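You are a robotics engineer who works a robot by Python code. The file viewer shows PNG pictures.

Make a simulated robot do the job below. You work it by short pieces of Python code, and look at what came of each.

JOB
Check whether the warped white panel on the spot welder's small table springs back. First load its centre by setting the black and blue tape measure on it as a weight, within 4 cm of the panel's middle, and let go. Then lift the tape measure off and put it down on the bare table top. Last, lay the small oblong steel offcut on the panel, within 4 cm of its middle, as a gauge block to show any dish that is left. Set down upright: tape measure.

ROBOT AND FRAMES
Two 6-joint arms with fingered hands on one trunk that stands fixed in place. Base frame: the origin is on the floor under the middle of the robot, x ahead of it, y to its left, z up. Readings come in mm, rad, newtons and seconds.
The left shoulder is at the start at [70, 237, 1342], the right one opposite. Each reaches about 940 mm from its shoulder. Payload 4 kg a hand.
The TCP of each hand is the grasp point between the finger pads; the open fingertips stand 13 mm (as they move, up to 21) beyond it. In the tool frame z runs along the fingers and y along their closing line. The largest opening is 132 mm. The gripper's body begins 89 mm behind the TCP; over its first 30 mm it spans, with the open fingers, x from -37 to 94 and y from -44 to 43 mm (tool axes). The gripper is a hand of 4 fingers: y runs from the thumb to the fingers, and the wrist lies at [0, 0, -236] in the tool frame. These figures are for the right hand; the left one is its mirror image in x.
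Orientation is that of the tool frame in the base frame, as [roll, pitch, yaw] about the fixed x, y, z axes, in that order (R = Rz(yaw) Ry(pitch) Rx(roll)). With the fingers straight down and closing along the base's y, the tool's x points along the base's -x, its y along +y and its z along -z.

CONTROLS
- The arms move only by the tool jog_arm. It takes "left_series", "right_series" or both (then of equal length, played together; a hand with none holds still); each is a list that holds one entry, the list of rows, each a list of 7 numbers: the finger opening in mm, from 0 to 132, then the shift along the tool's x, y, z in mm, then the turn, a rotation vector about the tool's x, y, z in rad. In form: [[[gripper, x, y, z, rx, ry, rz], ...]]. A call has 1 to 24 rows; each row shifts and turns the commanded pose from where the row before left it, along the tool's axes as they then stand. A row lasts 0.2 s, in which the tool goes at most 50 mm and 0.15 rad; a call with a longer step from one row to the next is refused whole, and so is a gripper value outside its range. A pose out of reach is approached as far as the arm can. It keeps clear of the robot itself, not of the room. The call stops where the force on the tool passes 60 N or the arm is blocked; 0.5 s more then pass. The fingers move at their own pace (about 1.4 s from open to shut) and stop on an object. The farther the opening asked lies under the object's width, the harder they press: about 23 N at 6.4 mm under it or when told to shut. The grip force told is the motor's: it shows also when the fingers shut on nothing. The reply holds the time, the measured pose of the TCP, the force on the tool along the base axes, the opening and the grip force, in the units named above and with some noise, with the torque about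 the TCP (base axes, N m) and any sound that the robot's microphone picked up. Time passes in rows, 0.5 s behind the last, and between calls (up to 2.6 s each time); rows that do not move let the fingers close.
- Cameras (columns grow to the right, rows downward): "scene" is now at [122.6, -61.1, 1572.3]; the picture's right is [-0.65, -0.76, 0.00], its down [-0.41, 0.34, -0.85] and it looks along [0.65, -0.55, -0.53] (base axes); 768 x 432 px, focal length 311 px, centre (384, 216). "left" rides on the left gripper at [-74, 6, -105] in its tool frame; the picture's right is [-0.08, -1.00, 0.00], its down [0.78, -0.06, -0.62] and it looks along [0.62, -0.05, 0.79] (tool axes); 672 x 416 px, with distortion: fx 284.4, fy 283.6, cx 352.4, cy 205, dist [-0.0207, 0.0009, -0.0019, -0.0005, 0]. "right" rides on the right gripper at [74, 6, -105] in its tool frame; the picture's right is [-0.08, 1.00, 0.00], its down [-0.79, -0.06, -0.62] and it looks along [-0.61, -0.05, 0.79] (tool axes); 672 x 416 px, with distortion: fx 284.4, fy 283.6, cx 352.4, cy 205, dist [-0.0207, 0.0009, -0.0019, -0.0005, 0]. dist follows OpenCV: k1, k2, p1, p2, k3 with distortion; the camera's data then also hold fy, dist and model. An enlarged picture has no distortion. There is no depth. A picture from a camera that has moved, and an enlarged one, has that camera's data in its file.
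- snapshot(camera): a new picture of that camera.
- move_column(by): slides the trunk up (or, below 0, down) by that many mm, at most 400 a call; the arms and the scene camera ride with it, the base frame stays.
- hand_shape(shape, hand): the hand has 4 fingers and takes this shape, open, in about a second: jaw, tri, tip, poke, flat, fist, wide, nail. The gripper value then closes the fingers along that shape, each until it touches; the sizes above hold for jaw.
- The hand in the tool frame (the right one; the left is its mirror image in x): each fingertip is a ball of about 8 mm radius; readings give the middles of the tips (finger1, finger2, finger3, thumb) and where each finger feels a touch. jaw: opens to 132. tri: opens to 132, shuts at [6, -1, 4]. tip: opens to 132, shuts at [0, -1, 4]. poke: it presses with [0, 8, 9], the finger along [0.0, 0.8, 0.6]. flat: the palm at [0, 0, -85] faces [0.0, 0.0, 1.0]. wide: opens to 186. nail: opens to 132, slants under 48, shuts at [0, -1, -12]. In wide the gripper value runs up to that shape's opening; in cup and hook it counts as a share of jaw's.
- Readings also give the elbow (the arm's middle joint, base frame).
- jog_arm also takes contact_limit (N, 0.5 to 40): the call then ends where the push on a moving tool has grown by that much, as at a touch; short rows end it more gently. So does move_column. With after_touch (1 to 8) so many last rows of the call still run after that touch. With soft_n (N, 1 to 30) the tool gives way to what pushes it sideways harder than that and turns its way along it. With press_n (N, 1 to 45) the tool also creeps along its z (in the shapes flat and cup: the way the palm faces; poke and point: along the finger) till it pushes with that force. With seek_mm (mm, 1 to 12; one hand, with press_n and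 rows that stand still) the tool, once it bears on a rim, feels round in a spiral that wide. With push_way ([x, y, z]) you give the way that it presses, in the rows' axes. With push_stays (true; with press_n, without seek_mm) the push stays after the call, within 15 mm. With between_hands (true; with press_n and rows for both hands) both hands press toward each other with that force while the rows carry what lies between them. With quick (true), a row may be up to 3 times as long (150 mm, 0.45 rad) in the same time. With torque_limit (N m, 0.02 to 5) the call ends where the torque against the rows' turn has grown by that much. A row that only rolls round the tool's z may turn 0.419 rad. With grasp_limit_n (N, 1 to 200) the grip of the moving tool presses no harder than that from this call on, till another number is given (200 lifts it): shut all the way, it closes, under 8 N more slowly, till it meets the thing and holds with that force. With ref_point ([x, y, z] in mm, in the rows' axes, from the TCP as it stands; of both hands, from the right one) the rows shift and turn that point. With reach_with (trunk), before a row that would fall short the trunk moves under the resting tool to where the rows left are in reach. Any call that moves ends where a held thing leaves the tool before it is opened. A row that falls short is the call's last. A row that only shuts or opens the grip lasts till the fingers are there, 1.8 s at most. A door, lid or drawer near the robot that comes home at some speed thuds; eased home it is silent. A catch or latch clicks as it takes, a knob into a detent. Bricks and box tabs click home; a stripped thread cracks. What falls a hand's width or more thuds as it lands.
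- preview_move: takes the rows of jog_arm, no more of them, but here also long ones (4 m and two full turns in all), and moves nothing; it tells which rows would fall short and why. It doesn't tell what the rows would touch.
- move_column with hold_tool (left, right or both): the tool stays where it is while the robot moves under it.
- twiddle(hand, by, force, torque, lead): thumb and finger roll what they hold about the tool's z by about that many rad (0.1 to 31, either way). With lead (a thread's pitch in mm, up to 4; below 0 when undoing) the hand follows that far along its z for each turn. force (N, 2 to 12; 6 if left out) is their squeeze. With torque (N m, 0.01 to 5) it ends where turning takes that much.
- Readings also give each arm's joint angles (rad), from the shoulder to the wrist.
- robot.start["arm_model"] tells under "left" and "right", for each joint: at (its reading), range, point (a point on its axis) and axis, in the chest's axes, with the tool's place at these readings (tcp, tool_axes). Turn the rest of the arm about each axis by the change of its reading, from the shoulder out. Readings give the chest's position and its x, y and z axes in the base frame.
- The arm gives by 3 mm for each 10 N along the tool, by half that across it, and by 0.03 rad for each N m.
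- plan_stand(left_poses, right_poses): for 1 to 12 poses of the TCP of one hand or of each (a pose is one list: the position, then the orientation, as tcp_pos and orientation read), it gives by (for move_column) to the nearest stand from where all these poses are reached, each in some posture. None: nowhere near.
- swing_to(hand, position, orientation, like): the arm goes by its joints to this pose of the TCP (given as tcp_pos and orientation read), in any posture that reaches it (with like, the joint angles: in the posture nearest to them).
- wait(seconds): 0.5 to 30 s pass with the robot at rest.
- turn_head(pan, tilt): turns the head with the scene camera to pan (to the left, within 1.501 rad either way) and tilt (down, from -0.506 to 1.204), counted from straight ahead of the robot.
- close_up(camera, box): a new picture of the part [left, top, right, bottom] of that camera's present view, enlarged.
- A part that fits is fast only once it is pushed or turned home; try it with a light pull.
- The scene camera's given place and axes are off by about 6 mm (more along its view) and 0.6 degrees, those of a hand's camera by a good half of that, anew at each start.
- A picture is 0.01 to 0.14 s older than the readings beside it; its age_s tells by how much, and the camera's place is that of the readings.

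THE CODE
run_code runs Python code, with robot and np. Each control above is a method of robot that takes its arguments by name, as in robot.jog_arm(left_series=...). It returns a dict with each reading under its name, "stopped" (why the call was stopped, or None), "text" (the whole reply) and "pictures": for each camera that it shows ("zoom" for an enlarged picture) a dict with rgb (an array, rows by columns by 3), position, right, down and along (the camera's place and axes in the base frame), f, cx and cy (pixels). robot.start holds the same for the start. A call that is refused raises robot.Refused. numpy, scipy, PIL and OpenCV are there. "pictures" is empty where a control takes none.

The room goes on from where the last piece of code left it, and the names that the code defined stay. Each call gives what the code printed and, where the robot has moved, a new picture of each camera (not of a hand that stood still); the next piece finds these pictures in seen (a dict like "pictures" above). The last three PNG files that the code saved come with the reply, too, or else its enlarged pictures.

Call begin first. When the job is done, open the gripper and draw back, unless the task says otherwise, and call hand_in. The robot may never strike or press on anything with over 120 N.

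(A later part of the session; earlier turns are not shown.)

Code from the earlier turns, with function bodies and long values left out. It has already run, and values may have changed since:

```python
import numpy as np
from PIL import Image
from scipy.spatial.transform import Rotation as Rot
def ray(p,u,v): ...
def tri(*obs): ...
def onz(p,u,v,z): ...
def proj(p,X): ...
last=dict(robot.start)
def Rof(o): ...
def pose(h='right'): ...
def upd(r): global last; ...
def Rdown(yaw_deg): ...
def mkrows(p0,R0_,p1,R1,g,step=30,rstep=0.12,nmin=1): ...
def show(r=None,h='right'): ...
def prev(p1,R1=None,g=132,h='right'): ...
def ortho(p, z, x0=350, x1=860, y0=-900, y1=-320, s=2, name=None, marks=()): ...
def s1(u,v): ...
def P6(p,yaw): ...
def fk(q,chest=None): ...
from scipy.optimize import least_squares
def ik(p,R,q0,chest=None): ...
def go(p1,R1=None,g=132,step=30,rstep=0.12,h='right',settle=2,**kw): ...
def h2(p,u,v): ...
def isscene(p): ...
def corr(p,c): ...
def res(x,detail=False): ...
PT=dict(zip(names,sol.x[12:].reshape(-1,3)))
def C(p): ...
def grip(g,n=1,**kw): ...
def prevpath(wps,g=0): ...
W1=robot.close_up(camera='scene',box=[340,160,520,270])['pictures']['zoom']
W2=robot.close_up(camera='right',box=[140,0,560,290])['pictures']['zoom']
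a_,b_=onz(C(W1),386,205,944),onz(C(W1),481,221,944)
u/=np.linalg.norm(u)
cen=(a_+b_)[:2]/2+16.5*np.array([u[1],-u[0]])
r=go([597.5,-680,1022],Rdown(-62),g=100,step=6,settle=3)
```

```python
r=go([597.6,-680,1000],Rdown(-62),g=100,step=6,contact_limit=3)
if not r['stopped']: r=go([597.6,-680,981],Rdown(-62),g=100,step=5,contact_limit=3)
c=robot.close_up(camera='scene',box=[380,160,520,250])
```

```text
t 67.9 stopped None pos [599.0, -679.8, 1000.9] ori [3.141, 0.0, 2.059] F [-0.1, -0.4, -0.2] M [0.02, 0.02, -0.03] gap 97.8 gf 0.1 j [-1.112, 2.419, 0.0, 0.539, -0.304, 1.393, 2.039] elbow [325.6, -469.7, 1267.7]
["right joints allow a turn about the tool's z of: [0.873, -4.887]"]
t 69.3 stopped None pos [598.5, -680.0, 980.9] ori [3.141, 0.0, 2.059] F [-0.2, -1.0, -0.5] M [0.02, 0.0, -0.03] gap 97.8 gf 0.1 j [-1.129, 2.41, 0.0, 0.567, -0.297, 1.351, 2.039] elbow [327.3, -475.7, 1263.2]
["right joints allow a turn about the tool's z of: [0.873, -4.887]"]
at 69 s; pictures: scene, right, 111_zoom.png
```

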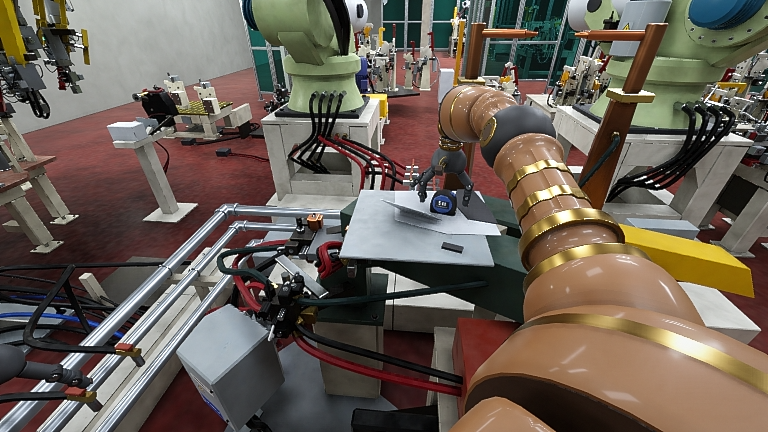

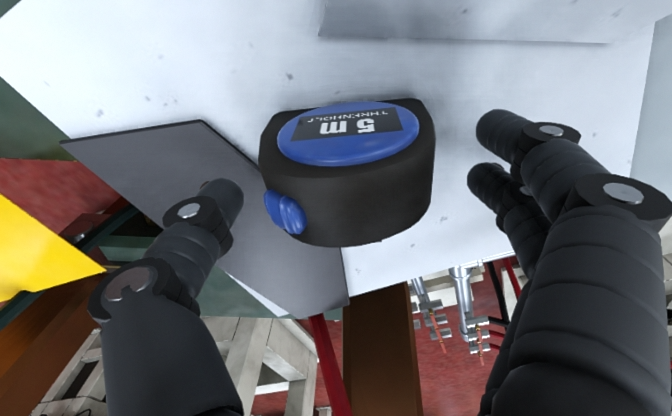

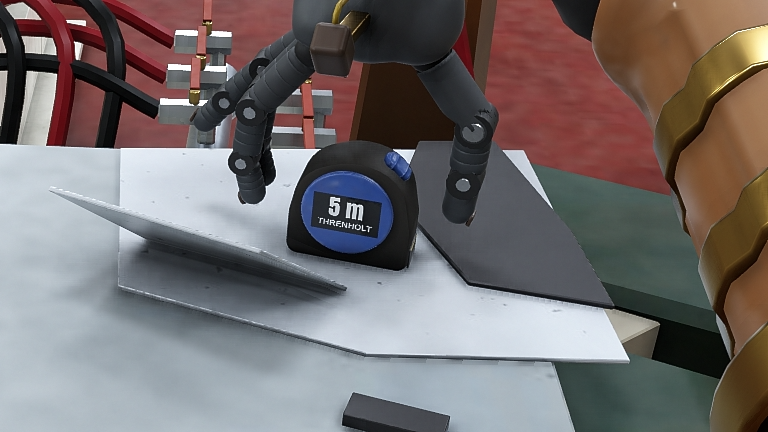

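```python
r=grip(80,1,grasp_limit_n=15)
r=grip(0,3,grasp_limit_n=15)
if sum(t is not None for t in r.get('right_touch',[]))>=3:
    r=go([596,-678,1015],Rdown(-62),g=0,step=6,settle=3)
    print(r.get('right_touch'),r.get('right_mean force'))
    r=go([555,-655,1066],Rdown(-62),g=0,step=10,settle=3)
print('table corners',[onz(C(W1),u_,v_,941) for u_,v_ in [(27,377),(112,117),(636,414)]])
for p in ([616,-452,978],[590,-470,978],[575,-480,978],[560,-485,978],[575,-480,1060],[560,-485,1060]):
    print(p,ik(np.array(p),Rdown(-49),last['right_joint angles']))
```

```text
t 70.6 stopped None pos [598.5, -680.0, 980.9] ori [3.141, 0.0, 2.059] F [0.3, -0.1, 0.1] M [-0.03, 0.0, 0.05] gap 80.0 gf 0.1 j [-1.129, 2.41, 0.0, 0.567, -0.297, 1.351, 2.039] elbow [327.3, -475.7, 1263.2]
['right_mean force: [-0.07, -0.13, 0.04]', 'right_shape: tri', 'right_fingertips: [[22.4, 47.6, 5.3], [-1.5, 47.0, 5.2], [-22.7, 102.8, -12.2], [-0.9, -51.4, 5.0]]', "right joints allow a turn about the tool's z of: [0.873, -4.887]"]
t 72.3 stopped None pos [597.7, -679.1, 979.9] ori [3.141, 0.0, 2.06] F [0.5, 0.7, 1.0] M [0.02, -0.02, -0.04] gap 63.2 gf 14.8 j [-1.124, 2.41, 0.0, 0.574, -0.3, 1.347, 2.042] elbow [321.5, -475.2, 1266.0]
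['right_mean force: [0.46, 0.24, 0.43]', 'right_shape: tri', 'right_fingertips: [[23.6, 38.6, 4.9], [0.2, 39.4, 5.7], [-23.3, 90.3, -1.7], [0.4, -41.9, 4.2]]', 'right_touch: [[23.6, 33.1, 6.1], [0.2, 34.8, 5.3], -, [0.3, -36.0, 4.5]]', "right joints allow a turn about the tool's z of: [0.873, -4.887]"]
t 74.2 stopped None pos [596.3, -677.6, 1014.9] ori [3.141, 0.002, 2.059] F [0.1, -0.8, -2.1] M [0.01, -0.02, -0.02] gap 63.1 gf 15.2 j [-1.066, 2.416, 0.0, 0.567, -0.332, 1.403, 2.049] elbow [317.7, -474.3, 1279.9]
["right joints allow a turn about the tool's z of: [0.873, -5.061]"]
[[23.2, 33.6, 6.3], [-0.2, 33.7, 6.5], None, [0.0, -36.3, 6.0]] [0.08, 0.27, -2.93]
t 76.4 stopped None pos [554.9, -655.8, 1066.1] ori [-3.139, -0.008, 2.059] F [0.5, 0.4, -2.1] M [-0.02, -0.01, 0.02] gap 62.9 gf 15.0 j [-0.705, 2.346, 0.0, 0.934, -0.588, 1.372, 2.204] elbow [256.6, -493.4, 1345.5]
["right joints allow a turn about the tool's z of: [0.698, -5.061]"]
table corners [array([ 620.1, -337.1,  941. ]), array([ 859. , -574.9,  941. ]), array([ 366.3, -588.1,  941. ])]
[616, -452, 978] (array([-0.72,  2.57,  0.  ,  1.43, -0.43,  0.91,  2.28]), 25.1, array([ 290., -433., 1382.]))
[590, -470, 978] (array([-0.71,  2.57,  0.  ,  1.44, -0.51,  0.96,  2.33]), 4.8, array([ 289., -433., 1384.]))
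[575, -480, 978] (array([-0.69,  2.54,  0.  ,  1.47, -0.56,  0.97,  2.35]), 0.0, array([ 280., -442., 1384.]))
[560, -485, 978] (array([-0.64,  2.49,  0.  ,  1.52, -0.63,  0.97,  2.39]), 0.0, array([ 264., -455., 1386.]))
[575, -480, 1060] (array([-0.56,  2.56,  0.  ,  1.41, -0.53,  1.14,  2.33]), 0.0, array([ 256., -433., 1413.]))
[560, -485, 1060] (array([-0.52,  2.52,  0.  ,  1.46, -0.59,  1.14,  2.36]), 0.0, array([ 240., -446., 1414.]))
at 76 s; pictures: scene, right
```

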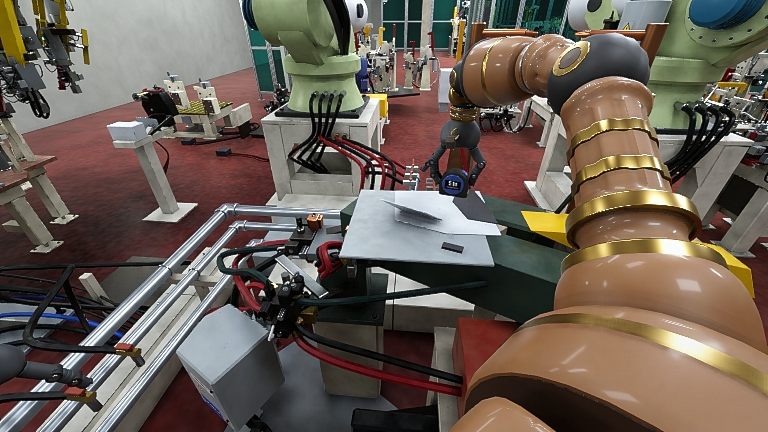

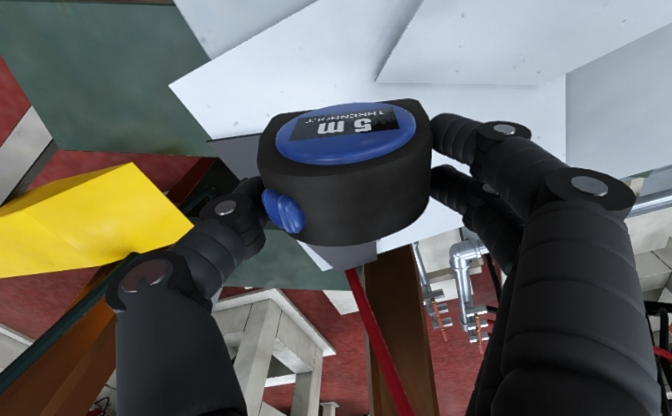

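```python
r=go([566,-490,1064],Rdown(-49),g=0,step=14,settle=1)
r=go([572,-485,1000],Rdown(-49),g=0,step=10,settle=3)
print(r.get('right_touch'),r.get('right_mean force'))
r=go([572,-485,985],Rdown(-49),g=0,step=4,settle=2,contact_limit=3)
if not r['stopped']:
    r=go([572,-485,970],Rdown(-49),g=0,step=1.2,settle=0,contact_limit=3)
r=upd(robot.wait(seconds=0.8));show(r);print(r.get('right_touch'),r.get('right_mean force'))
c=robot.close_up(camera='scene',box=[330,170,500,275])
```

```text
t 79.3 stopped None pos [566.0, -491.0, 1062.3] ori [-3.141, 0.004, 2.283] F [-0.1, 0.8, -2.4] M [0.0, -0.05, 0.02] gap 62.9 gf 15.0 j [-0.527, 2.524, 0.0, 1.433, -0.581, 1.154, 2.344] elbow [242.6, -442.6, 1413.6]
["right joints allow a turn about the tool's z of: [0.524, -5.236]"]
t 81.5 stopped None pos [571.2, -484.5, 998.9] ori [3.142, 0.002, 2.291] F [-0.2, 1.0, -2.8] M [0.01, -0.03, 0.01] gap 62.8 gf 15.1 j [-0.632, 2.52, 0.0, 1.47, -0.586, 1.019, 2.353] elbow [268.9, -445.6, 1392.9]
["right joints allow a turn about the tool's z of: [0.524, -5.236]"]
[[22.9, 31.9, 5.9], [-0.2, 34.1, 6.7], None, [0.2, -36.0, 4.9]] [0.0, -0.07, -2.56]
t 82.9 stopped None pos [572.6, -484.2, 987.2] ori [-3.141, -0.003, 2.287] F [-0.5, 0.9, -2.7] M [-0.04, -0.03, 0.02] gap 62.8 gf 15.0 j [-0.658, 2.519, 0.0, 1.468, -0.581, 0.998, 2.354] elbow [272.4, -446.5, 1389.1]
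["right joints allow a turn about the tool's z of: [0.524, -5.236]"]
t 85.7 stopped stopped in row 11 (right hand): the force on the tool changed by as much as was asked; the commanded pose now lies on the row's line, as far along as the tool got pos [572.9, -484.7, 977.7] ori [-3.141, -0.004, 2.287] F [-0.9, 0.3, 0.2] M [0.0, 0.04, 0.0] gap 62.7 gf 14.7 j [-0.675, 2.517, 0.0, 1.468, -0.579, 0.983, 2.353] elbow [275.1, -444.7, 1385.9]
["right joints allow a turn about the tool's z of: [0.524, -5.236]", "stopped in row 11 (right hand): the force on the tool changed by as much as was asked; the commanded pose now lies on the row's line, as far along as the tool got"]
t 86.5 stopped None pos [573.0, -484.7, 977.7] ori [-3.141, -0.004, 2.287] F [-1.1, 0.0, -2.1] M [0.01, 0.03, 0.02] gap 62.7 gf 15.2 j [-0.675, 2.517, 0.0, 1.468, -0.579, 0.983, 2.353] elbow [275.1, -444.7, 1385.9]
[[22.8, 31.5, 5.4], [0.3, 33.9, 6.4], None, [-0.5, -36.5, 4.9]] [-0.73, 0.08, -0.64]
at 86 s; pictures: scene, right, 123_zoom.png
```

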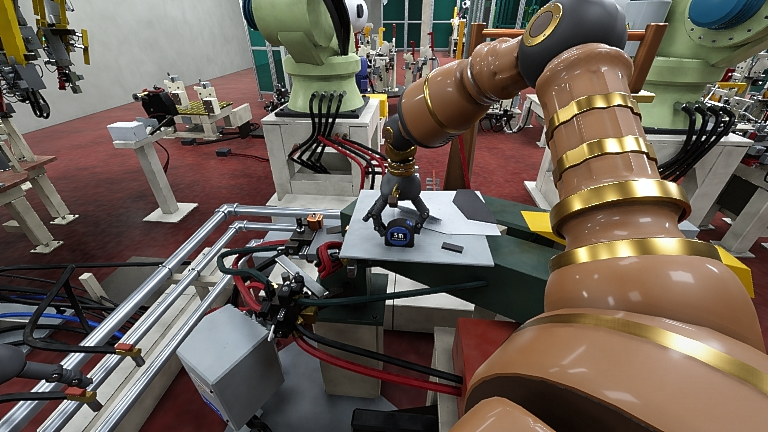

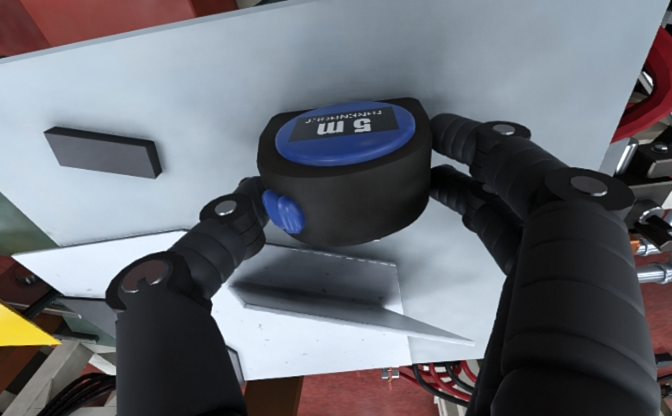

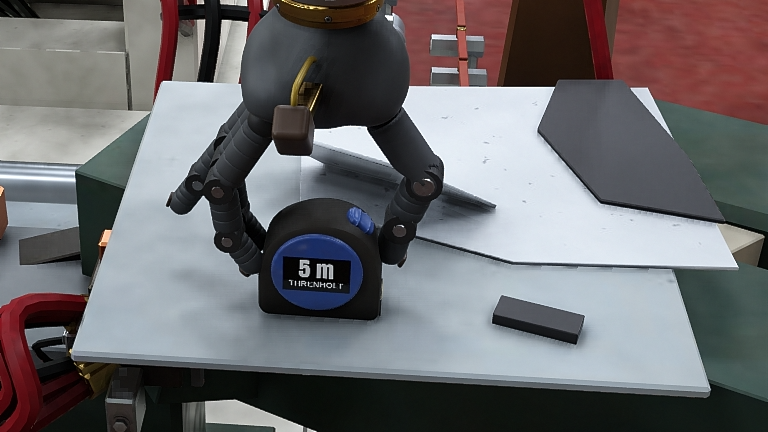

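```python
r=upd(robot.jog_arm(right_series=[[[0,0,0,0.6,0,0,0],[0,0,0,0,0,0,0],[0,0,0,0,0,0,0]]]));print(r.get('right_mean force'))
r=grip(76,1);r=grip(100,3)
r=go([570,-487,1060],Rdown(-49),g=100,step=10,settle=1)
r=go([466,-561,1060],Rdown(26.6),g=100,step=14,rstep=0.1,settle=3)
r=upd(robot.hand_shape(shape='nail',hand='right'));print(r['right_fingertips'])
r=grip(32,3)
O1=robot.close_up(camera='right',box=[270,40,430,160])['pictures']['zoom']
c=robot.close_up(camera='scene',box=[330,150,530,275])
```

```text
[0.28, 0.04, -0.81]
t 88.6 stopped None pos [571.7, -484.9, 977.6] ori [-3.141, -0.003, 2.287] F [-0.9, 0.2, -0.1] M [0.0, -0.01, -0.03] gap 76.0 gf 0.0 j [-0.675, 2.515, 0.0, 1.47, -0.583, 0.981, 2.354] elbow [276.9, -444.1, 1379.4]
['right_mean force: [-0.23, -0.1, -0.27]', 'right_shape: tri', 'right_fingertips: [[22.8, 45.0, 4.6], [0.0, 46.5, 4.6], [-22.1, 99.4, -9.9], [-0.5, -46.7, 4.6]]', "right joints allow a turn about the tool's z of: [0.524, -5.236]"]
t 90.0 stopped None pos [571.7, -484.9, 977.6] ori [-3.141, -0.003, 2.287] F [-1.1, 0.3, 0.3] M [-0.02, -0.03, -0.01] gap 99.1 gf 0.0 j [-0.675, 2.515, 0.0, 1.47, -0.583, 0.981, 2.354] elbow [276.9, -444.1, 1379.4]
['right_mean force: [-0.22, -0.02, 0.19]', 'right_shape: tri', 'right_fingertips: [[22.3, 57.6, 5.0], [0.1, 58.1, 4.8], [-23.4, 102.8, -12.4], [-0.2, -58.8, 3.9]]', "right joints allow a turn about the tool's z of: [0.524, -5.236]"]
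t 92.4 stopped None pos [569.3, -488.0, 1060.7] ori [-3.141, -0.003, 2.287] F [-0.1, -0.3, 1.0] M [0.02, -0.03, 0.05] gap 99.1 gf 0.0 j [-0.545, 2.536, 0.0, 1.424, -0.562, 1.15, 2.335] elbow [244.8, -442.9, 1413.0]
["right joints allow a turn about the tool's z of: [0.524, -5.236]"]
t 95.9 stopped None pos [465.4, -558.8, 1058.8] ori [-3.135, 0.001, -2.679] F [-0.2, -0.8, 0.4] M [0.02, 0.0, 0.0] gap 99.1 gf 0.0 j [-0.134, 2.059, 0.0, 1.648, -1.098, 1.396, 1.178] elbow [125.9, -551.7, 1338.5]
["right joints allow a turn about the tool's z of: [1.745, -4.189]"]
[[22.4, 98.6, -9.8], [-0.4, 73.0, 4.8], [-23.4, 102.8, -12.4], [0.8, -73.8, 3.5]]
t 99.4 stopped None pos [465.3, -559.1, 1058.7] ori [-3.134, 0.002, -2.682] F [0.1, 0.1, 1.0] M [0.01, 0.02, 0.03] gap 33.0 gf 0.1 j [-0.134, 2.059, 0.0, 1.648, -1.098, 1.396, 1.178] elbow [125.9, -551.7, 1338.5]
['right_mean force: [-0.03, 0.04, 0.07]', 'right_shape: nail', 'right_fingertips: [[22.9, 101.9, -10.9], [0.2, 23.2, -11.0], [-23.1, 102.9, -13.3], [-0.1, -25.5, -12.2]]', "right joints allow a turn about the tool's z of: [1.745, -4.189]"]
at 99 s; pictures: scene, right, 132_zoom.png, 133_zoom.png
```

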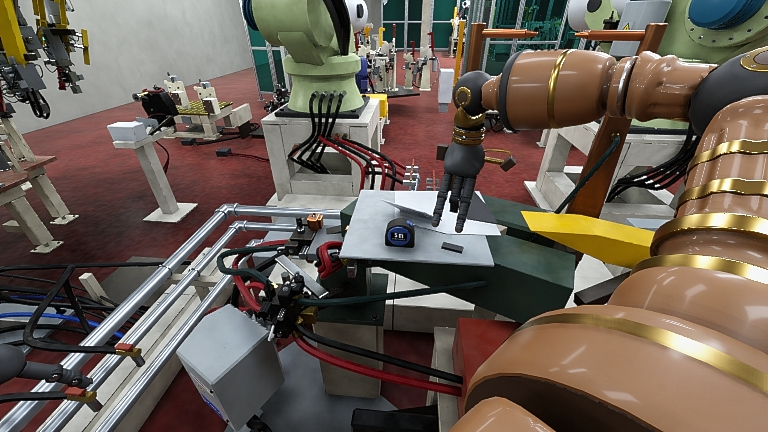

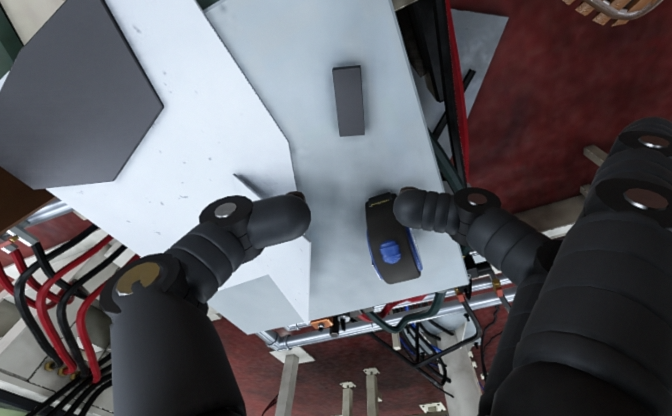

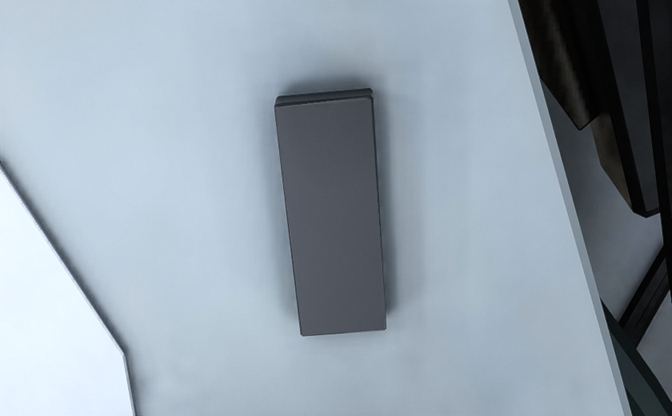

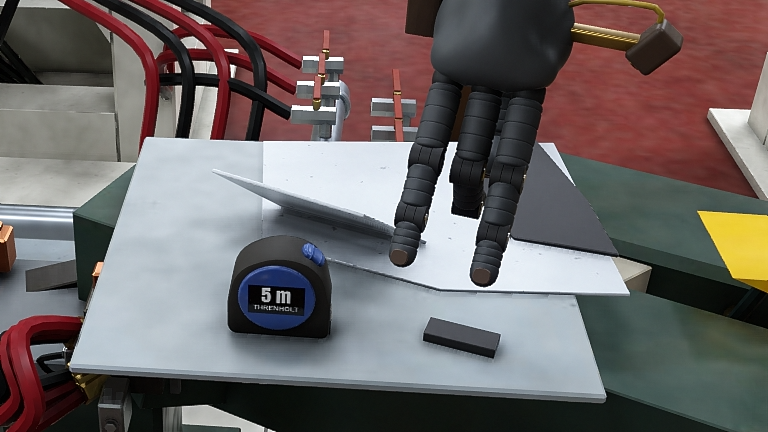

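```python
cs=np.array([onz(C(O1),u,v,949) for u,v in [(275,104),(373,97),(386,329),(301,336)]]);print(cs,cs.mean(0))
ax=(cs[2]+cs[3]-cs[0]-cs[1])/2;print(np.degrees(np.arctan2(ax[1],ax[0])),np.linalg.norm(ax),np.linalg.norm(cs[0]-cs[1]))
print('bottom edge z',[(z,onz(C(O1),277,96,z),onz(C(O1),372,89,z)) for z in (943,941,939)])
sc=C(seen['scene']);rr=C(seen['right'])
for u,v in [(460,288),(440,291),(420,294),(400,297)]:
    print((u,v),[(z,onz(sc,u,v,z)[:2].tolist(),proj(rr,onz(sc,u,v,z)).tolist()) for z in (930,880,830)])
Image.fromarray(np.ascontiguousarray(seen['right']['rgb'][0:260,330:560])).resize((920,1040),Image.LANCZOS).save('h.png')
```

```text
[[ 446.9 -582.7  949. ]
 [ 438.4 -564.9  949. ]
 [ 482.8 -542.9  949. ]
 [ 491.8 -560.5  949. ]] [ 464.975 -562.75   949.   ]
26.333606288897087 49.820001003613015 19.725364381932273
bottom edge z [(943, array([ 446.7, -582.7,  943. ]), array([ 438.2, -565. ,  943. ])), (941, array([ 447.2, -582.7,  941. ]), array([ 438.6, -564.8,  941. ])), (939, array([ 447.6, -582.6,  939. ]), array([ 439. , -564.6,  939. ]))]
(460, 288) [(930, [377.6, -482.9], [503.5, 21.6]), (880, [404.8, -527.0], [415.8, 27.2]), (830, [432.1, -571.2], [355.2, 31.5])]
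(440, 291) [(930, [399.0, -443.8], [526.0, 74.8]), (880, [428.5, -484.0], [443.9, 75.0]), (830, [458.0, -524.1], [386.2, 75.4])]
(420, 294) [(930, [420.1, -405.6], [543.8, 117.9]), (880, [451.7, -441.8], [466.9, 114.4]), (830, [483.3, -478.0], [412.1, 112.1])]
(400, 297) [(930, [440.6, -368.2], [558.3, 153.3]), (880, [474.4, -400.5], [486.1, 147.4]), (830, [508.2, -432.8], [433.9, 143.3])]
at 99 s; pictures: h.png
```

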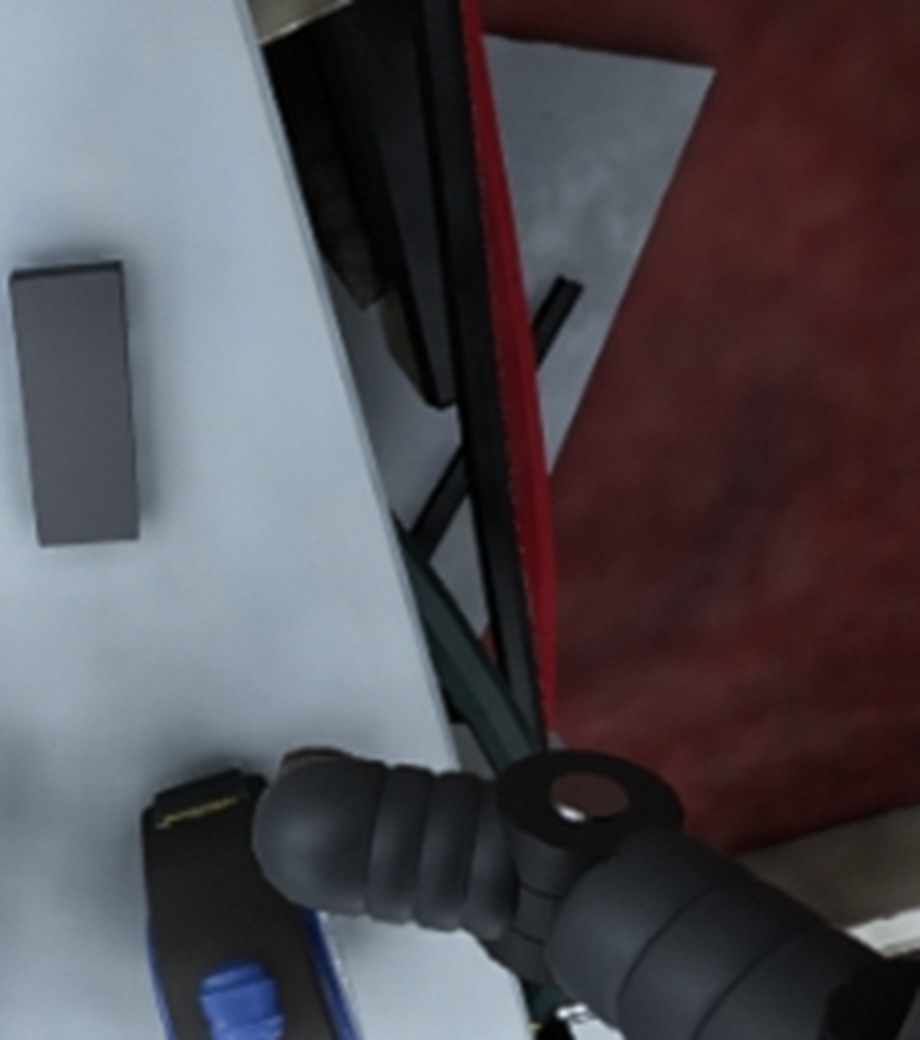

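```python
r=go([464.8,-561.5,990],Rdown(26.3),g=32,step=12,settle=2)
r=go([464.8,-561.5,964],Rdown(26.3),g=32,step=6,settle=3,contact_limit=3)
O2=robot.close_up(camera='right',box=[250,80,450,260])['pictures']['zoom']
c=robot.close_up(camera='scene',box=[400,200,510,275])
```

```text
t 101.1 stopped None pos [465.0, -561.6, 990.0] ori [3.139, -0.003, -2.681] F [-1.2, -0.9, -0.2] M [-0.01, 0.03, 0.01] gap 33.0 gf 0.1 j [-0.223, 1.967, 0.0, 1.681, -1.199, 1.309, 1.215] elbow [129.4, -567.9, 1305.1]
["right joints allow a turn about the tool's z of: [1.745, -4.189]"]
t 102.9 stopped None pos [463.6, -562.3, 964.5] ori [3.139, -0.003, -2.681] F [-0.9, -0.4, -0.3] M [-0.01, 0.0, 0.01] gap 33.0 gf 0.1 j [-0.272, 1.95, 0.0, 1.686, -1.223, 1.26, 1.223] elbow [136.5, -571.9, 1296.3]
["right joints allow a turn about the tool's z of: [1.745, -4.189]"]
at 103 s; pictures: scene, right, 137_zoom.png, 138_zoom.png
```

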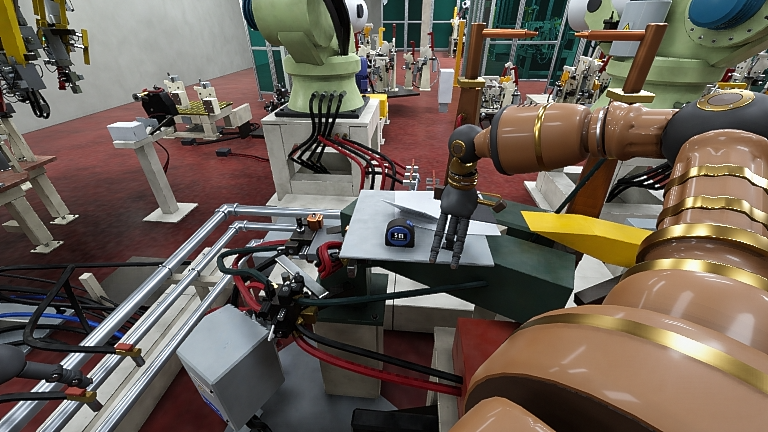

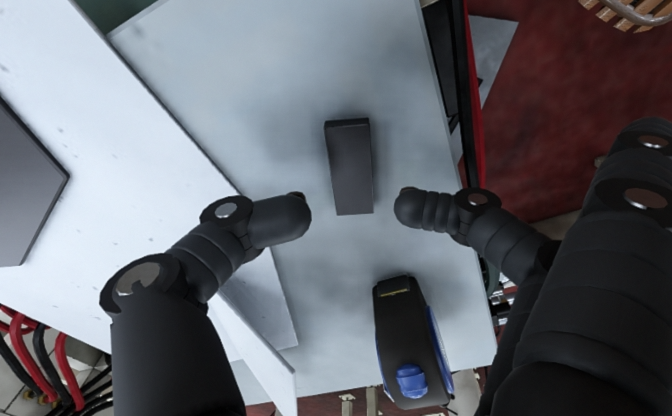

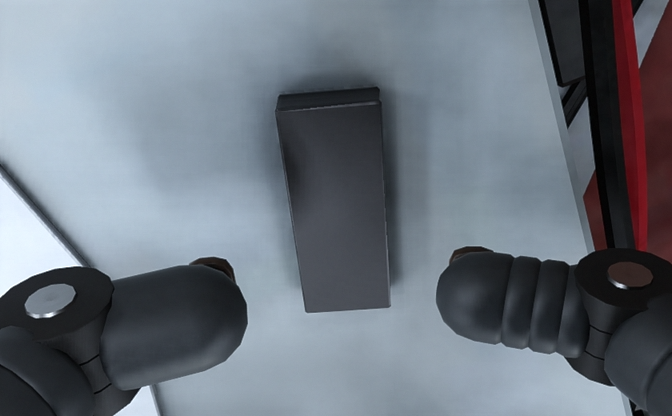

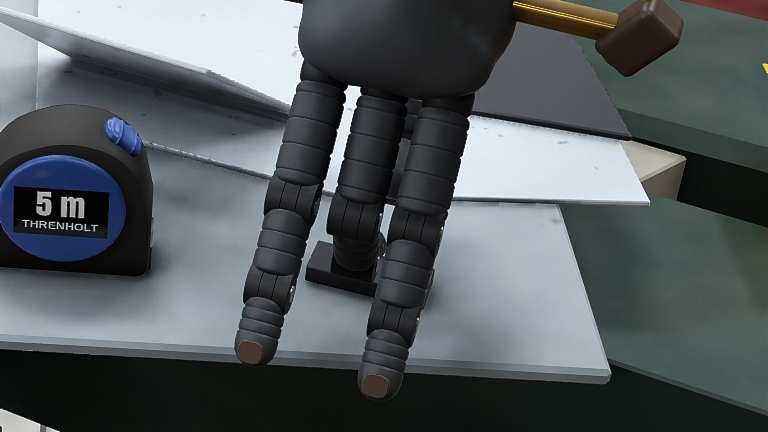

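```python
cs=np.array([onz(C(O2),u,v,949) for u,v in [(276,111),(381,102),(389,307),(305,312)]]);cen=cs.mean(0);print(cen)
p,R=pose();print('in tool',R.T@(cen-p))
tgt=cen+1.15*R[:,1]
r=go([tgt[0],tgt[1],946],Rdown(26.3),g=32,step=4,settle=2,contact_limit=3)
if not r['stopped']:
    r=go([tgt[0],tgt[1],932],Rdown(26.3),g=32,step=1.2,settle=0,contact_limit=2.5)
print(r['right_fingertips'],r.get('right_touch'))
O3=robot.close_up(camera='right',box=[250,100,450,280])['pictures']['zoom']
```

```text
[ 465.925 -562.275  949.   ]
in tool [-2.14031245 -1.05118535 15.4909755 ]
t 104.5 stopped None pos [465.9, -562.3, 944.9] ori [-3.137, 0.002, -2.679] F [0.0, 0.9, 0.4] M [-0.02, -0.01, 0.0] gap 33.0 gf 0.0 j [-0.316, 1.948, 0.0, 1.693, -1.239, 1.208, 1.234] elbow [139.4, -568.3, 1293.0]
["right joints allow a turn about the tool's z of: [1.745, -4.189]"]
t 107.3 stopped stopped in row 11 (right hand): the force on the tool changed by as much as was asked; the commanded pose now lies on the row's line, as far along as the tool got pos [467.4, -559.8, 934.6] ori [-3.137, 0.002, -2.679] F [-0.9, 0.2, 2.1] M [0.05, 0.02, 0.0] gap 32.0 gf 0.1 j [-0.344, 1.951, 0.0, 1.695, -1.239, 1.178, 1.237] elbow [143.9, -568.8, 1293.8]
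["right joints allow a turn about the tool's z of: [1.745, -4.189]", "stopped in row 11 (right hand): the force on the tool changed by as much as was asked; the commanded pose now lies on the row's line, as far along as the tool got"]
[[22.9, 101.9, -10.9], [0.2, 23.2, -11.0], [-23.1, 103.2, -12.1], [0.0, -24.8, -11.5]] [None, [1.0, 20.0, -3.2], None, None]
at 107 s; pictures: scene, right, 142_zoom.png
```

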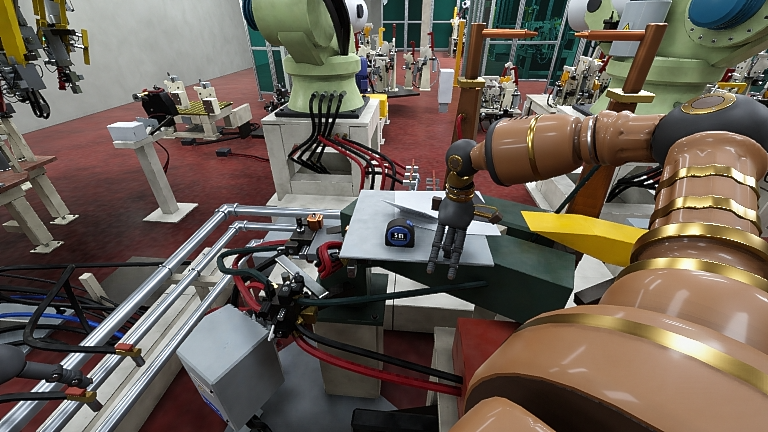

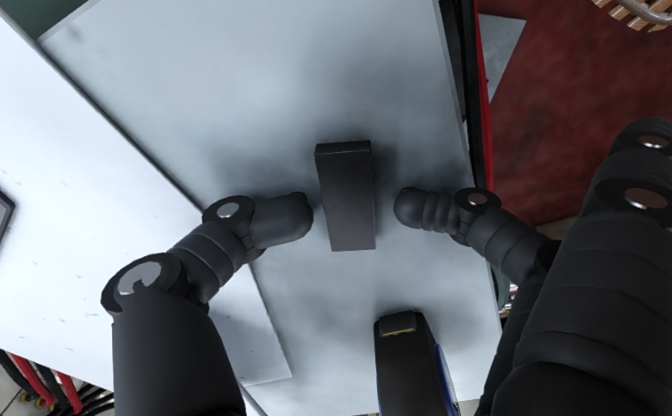

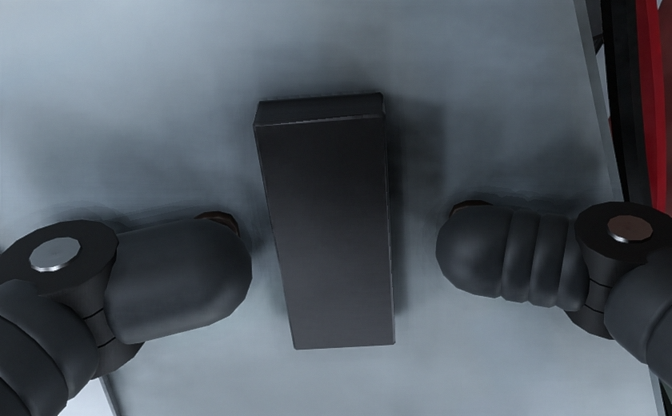

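```python
cs=np.array([onz(C(O3),u,v,947) for u,v in [(255,126),(384,117),(394,343),(294,348)]]);cen=cs.mean(0)
p,R=pose();print('in tool',R.T@(cen-p))
r=grip(32,3,press_n=3)
r=grip(0,4,press_n=3,grasp_limit_n=6)
G2=pose()
O4=robot.close_up(camera='right',box=[250,100,450,280])['pictures']['zoom']
r=upd(robot.jog_arm(right_series=[[[0,0,0,-8,0,0,0]]*3+[[0,0,0,0,0,0,0]]*4]));show(r);print(r['right_fingertips'],r.get('right_touch'),r.get('right_mean force'))
O5=robot.close_up(camera='right',box=[250,100,450,280])['pictures']['zoom']
c=robot.close_up(camera='scene',box=[400,200,510,275])
```

```text
in tool [  0.56762677  -0.18056152 -12.40046158]
t 108.2 stopped None pos [467.2, -560.1, 934.5] ori [-3.137, 0.002, -2.679] F [0.4, 0.5, 2.9] M [0.01, -0.01, 0.0] gap 32.0 gf 0.1 j [-0.342, 1.948, 0.0, 1.695, -1.243, 1.182, 1.236] elbow [144.1, -570.0, 1288.7]
['right_mean force: [-0.22, 0.57, 1.9]', 'right_shape: nail', 'right_fingertips: [[22.9, 101.9, -10.9], [0.2, 23.2, -11.0], [-23.1, 103.2, -12.1], [0.0, -24.8, -11.5]]', 'right_touch: [-, [1.8, 19.8, -3.1], -, [0.1, -25.4, -3.6]]', "right joints allow a turn about the tool's z of: [1.745, -4.189]"]
t 109.5 stopped None pos [466.9, -560.2, 934.4] ori [-3.135, 0.002, -2.682] F [-0.6, 0.2, 1.9] M [0.01, -0.04, -0.01] gap 17.5 gf 6.1 j [-0.346, 1.951, 0.0, 1.695, -1.241, 1.176, 1.237] elbow [146.6, -571.4, 1292.2]
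['right_mean force: [0.07, -0.22, 2.6]', 'right_shape: nail', 'right_fingertips: [[23.4, 97.1, -7.9], [0.3, 13.9, -12.4], [-22.9, 97.6, -8.4], [-0.3, -20.0, -13.2]]', 'right_touch: [-, [0.1, 9.2, -11.1], -, [-0.2, -14.5, -9.9]]', "right joints allow a turn about the tool's z of: [1.745, -4.189]"]
t 111.0 stopped None pos [466.2, -560.5, 956.4] ori [-3.137, 0.001, -2.682] F [-0.1, -0.1, 0.1] M [-0.02, 0.01, 0.02] gap 14.7 gf 6.2 j [-0.284, 1.944, 0.0, 1.695, -1.237, 1.239, 1.234] elbow [138.3, -570.4, 1294.0]
[[23.1, 77.8, 3.8], [-0.2, 14.5, -11.1], [-23.0, 86.4, -0.2], [0.0, -18.8, -13.2]] [None, [0.4, 7.8, -10.7], None, [0.5, -12.0, -10.6]] [-0.16, 0.04, -0.66]
at 111 s; pictures: scene, right, 146_zoom.png, 148_zoom.png, 149_zoom.png
```

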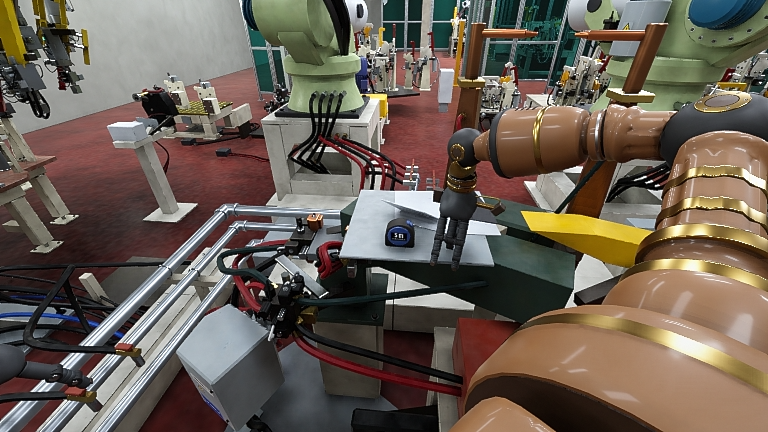

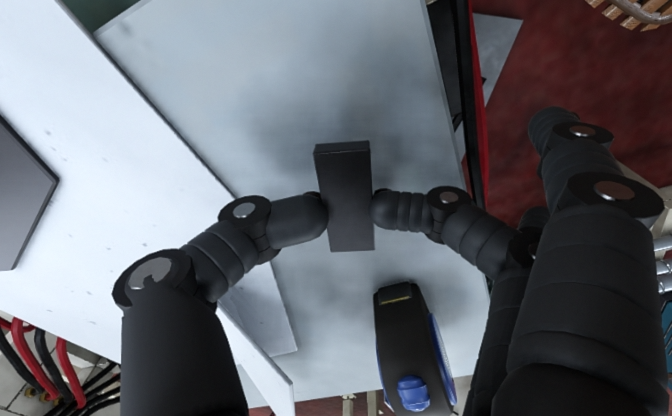

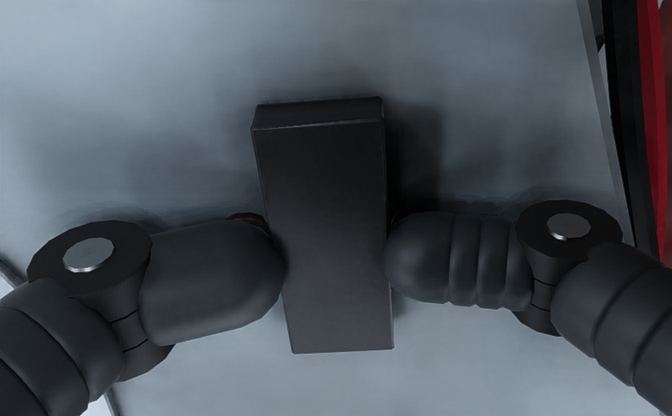

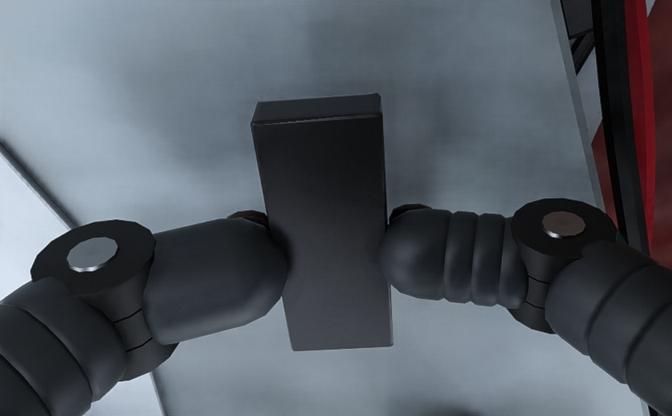

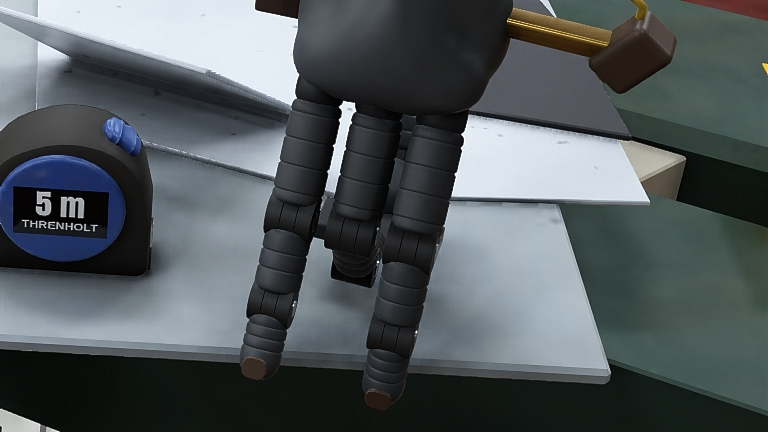

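```python
r=go([466,-561,1000],Rdown(26.3),g=0,step=8,settle=3);print(r['right_fingertips'],r.get('right_touch'),r.get('right_mean force'))
r=upd(robot.wait(seconds=2));print(r['right_fingertips'],r.get('right_touch'),r.get('right_mean force'),r['right_finger_gap'],r['right_gripper_force'])
```

```text
t 112.9 stopped None pos [465.9, -559.9, 1001.7] ori [-3.141, 0.0, -2.685] F [0.1, 0.7, -1.1] M [-0.01, 0.0, -0.03] gap 12.9 gf 5.5 j [-0.209, 1.988, 0.0, 1.674, -1.176, 1.319, 1.213] elbow [131.3, -562.8, 1311.7]
["right joints allow a turn about the tool's z of: [1.745, -4.189]"]
[[23.1, 77.8, 3.8], [0.5, 12.8, -11.4], [-23.0, 86.4, -0.2], [-0.7, -18.6, -11.7]] [None, [0.1, 7.6, -4.3], None, [-0.5, -11.6, -2.7]] [0.13, -0.05, -0.67]
[[23.1, 77.8, 3.8], [0.5, 12.8, -11.4], [-23.0, 86.4, -0.2], [-0.7, -18.6, -11.7]] [None, [0.0, 7.2, -3.4], None, [-0.1, -13.2, -2.6]] [0.05, 0.03, -0.67] 12.9 5.9
at 115 s; pictures: scene, right
```

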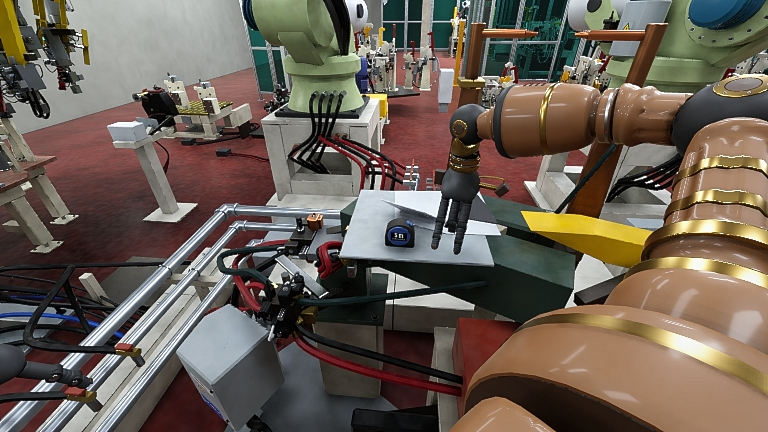

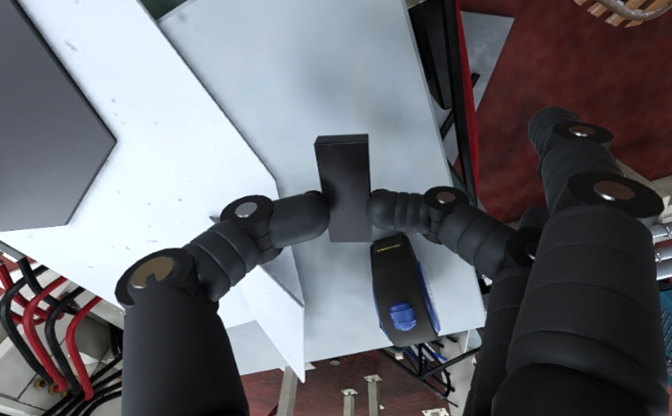

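```python
O6=robot.close_up(camera='right',box=[250,100,450,280])['pictures']['zoom']
r=go([466,-561,965],Rdown(26.3),g=0,step=5,settle=3);print(r['right_fingertips'],r.get('right_touch'),r.get('right_mean force'))
r=upd(robot.wait(seconds=3));print(r['right_fingertips'],r.get('right_touch'),r.get('right_mean force'),r['right_finger_gap'],r['right_gripper_force'])
O7=robot.close_up(camera='right',box=[250,100,450,280])['pictures']['zoom']
c=robot.close_up(camera='scene',box=[415,210,490,260])
```

```text
t 117.2 stopped None pos [465.4, -561.8, 964.6] ori [-3.141, 0.0, -2.685] F [0.6, -0.6, -1.0] M [0.01, 0.01, -0.01] gap 12.9 gf 6.2 j [-0.274, 1.955, 0.0, 1.684, -1.218, 1.255, 1.227] elbow [138.6, -568.9, 1297.2]
["right joints allow a turn about the tool's z of: [1.745, -4.189]"]
[[23.1, 77.8, 3.8], [0.5, 12.8, -11.4], [-23.0, 86.4, -0.2], [-0.7, -18.6, -11.7]] [None, [0.3, 7.9, -4.2], None, [0.5, -12.6, -3.1]] [0.16, -0.11, -0.87]
[[23.1, 77.8, 3.8], [0.5, 12.8, -11.4], [-23.0, 86.4, -0.2], [-0.7, -18.6, -11.7]] [None, [-0.1, 6.7, -4.2], None, [-0.6, -12.8, -3.0]] [0.08, -0.09, -0.69] 12.9 6.2
at 120 s; pictures: scene, right, 154_zoom.png, 157_zoom.png, 158_zoom.png
```

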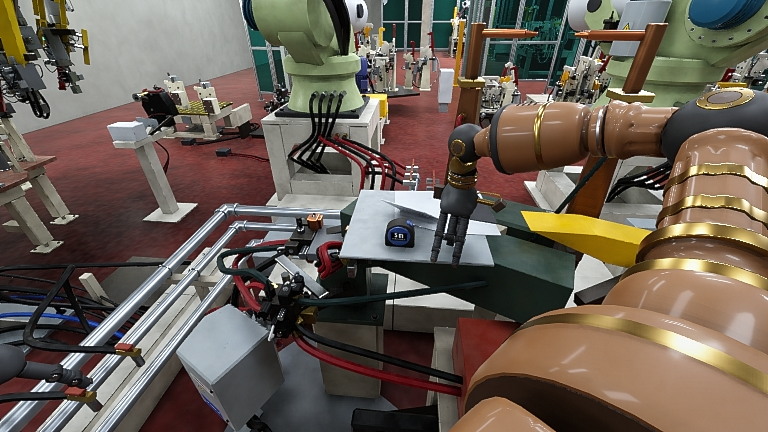

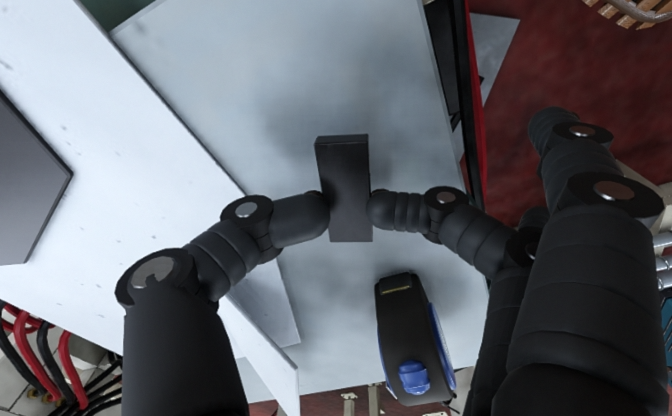

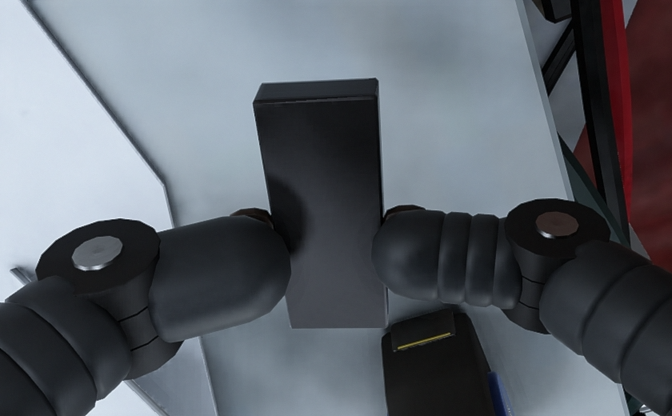

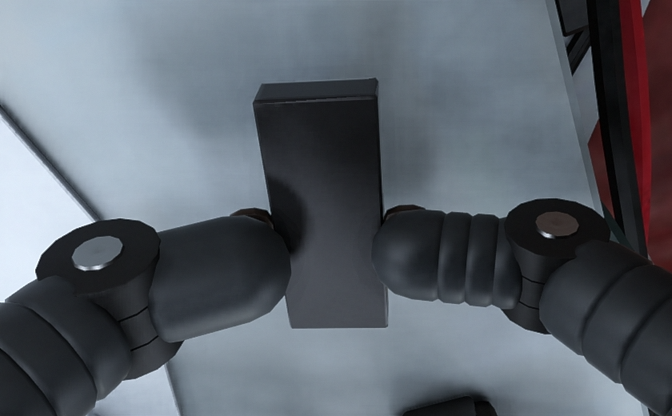

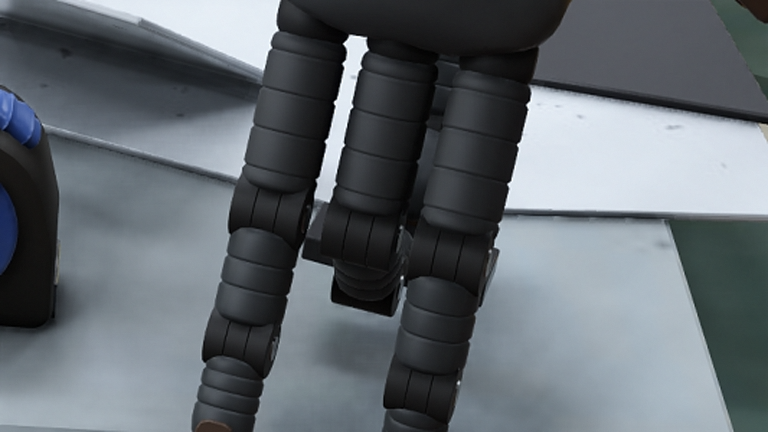

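```python
p,R=pose()
def fitblock(pic,px,p,R):
    pic=C(pic)
    mod=np.array([[24.9,-9.85,-4],[24.9,9.85,-4],[-24.9,9.85,-4],[-24.9,-9.85,-4],[24.9,-9.85,4],[24.9,9.85,4]])
    def f(x):
        X=p+(R@(Rot.from_rotvec(x[3:]).as_matrix()@mod.T+x[:3,None])).T
        d=X-pic['position'];zz=d@pic['along']
        return (np.c_[pic['cx']+pic['f']*(d@pic['right'])/zz,pic['cy']+pic['f']*(d@pic['down'])/zz]-np.array(px)).ravel()
    s=least_squares(f,np.zeros(6));return s.x[:3].round(1),np.degrees(s.x[3:]).round(1),np.abs(s.fun).max().round(1)
print('now',fitblock(O7,[(253,103),(379,96),(386,327),(290,328),(261,84),(378,78)],p,R))
print('on table',fitblock(O4,[(250,129),(384,120),(394,349),(290,353),(257,104),(383,97)],*G2))
def Rt(yaw,tilt): return Rdown(yaw)@Rot.from_euler('x',-tilt,degrees=True).as_matrix()
RT=Rt(-80,9);print('y axis',RT[:,1].round(3),'z axis',RT[:,2].round(3))
for k,v in {'f1':(23,78,3.8),'f3':(-23,86,0),'thumb':(0,-18.6,-11.7)}.items(): print(k,(np.array([600,-677,950])+RT@np.array(v)).round(1))
for z in (985,945):print(ik(np.array([600,-677,z]),RT,last['right_joint angles']))
prevpath([([485,-655,988],Rdown(26.3)),([485,-655,988],Rt(-80,9)),([545,-680,985],RT),([600,-677,975],RT),([600,-677,940],RT)])
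```

```text
now (array([-0.2, -2.9, -4.4]), array([-2.3, -1.2,  0.9]), np.float64(1.4))
on table (array([  0.7,  -1.2, -11. ]), array([-1.1,  1.5,  0.4]), np.float64(1.7))
y axis [0.973 0.172 0.156] z axis [ 0.154  0.027 -0.988]
f1 [ 672.5 -640.9  958.4]
f3 [ 687.6 -684.9  963.5]
thumb [ 580.1 -680.5  958.6]
(array([-0.93,  2.33,  0.  ,  0.82, -0.36,  1.14,  2.38]), 0.0, array([ 287., -497., 1298.]))
(array([-1.01,  2.32,  0.  ,  0.83, -0.32,  1.07,  2.35]), 0.0, array([ 294., -498., 1281.]))
21 every row is in reach
right fingertips at the last pose, as now bent (base frame): [[674.0, -641.0, 947.0], [613.0, -675.0, 952.0], [689.0, -685.0, 952.0], [581.0, -681.0, 948.0]]
at 120 s; pictures: scene
```

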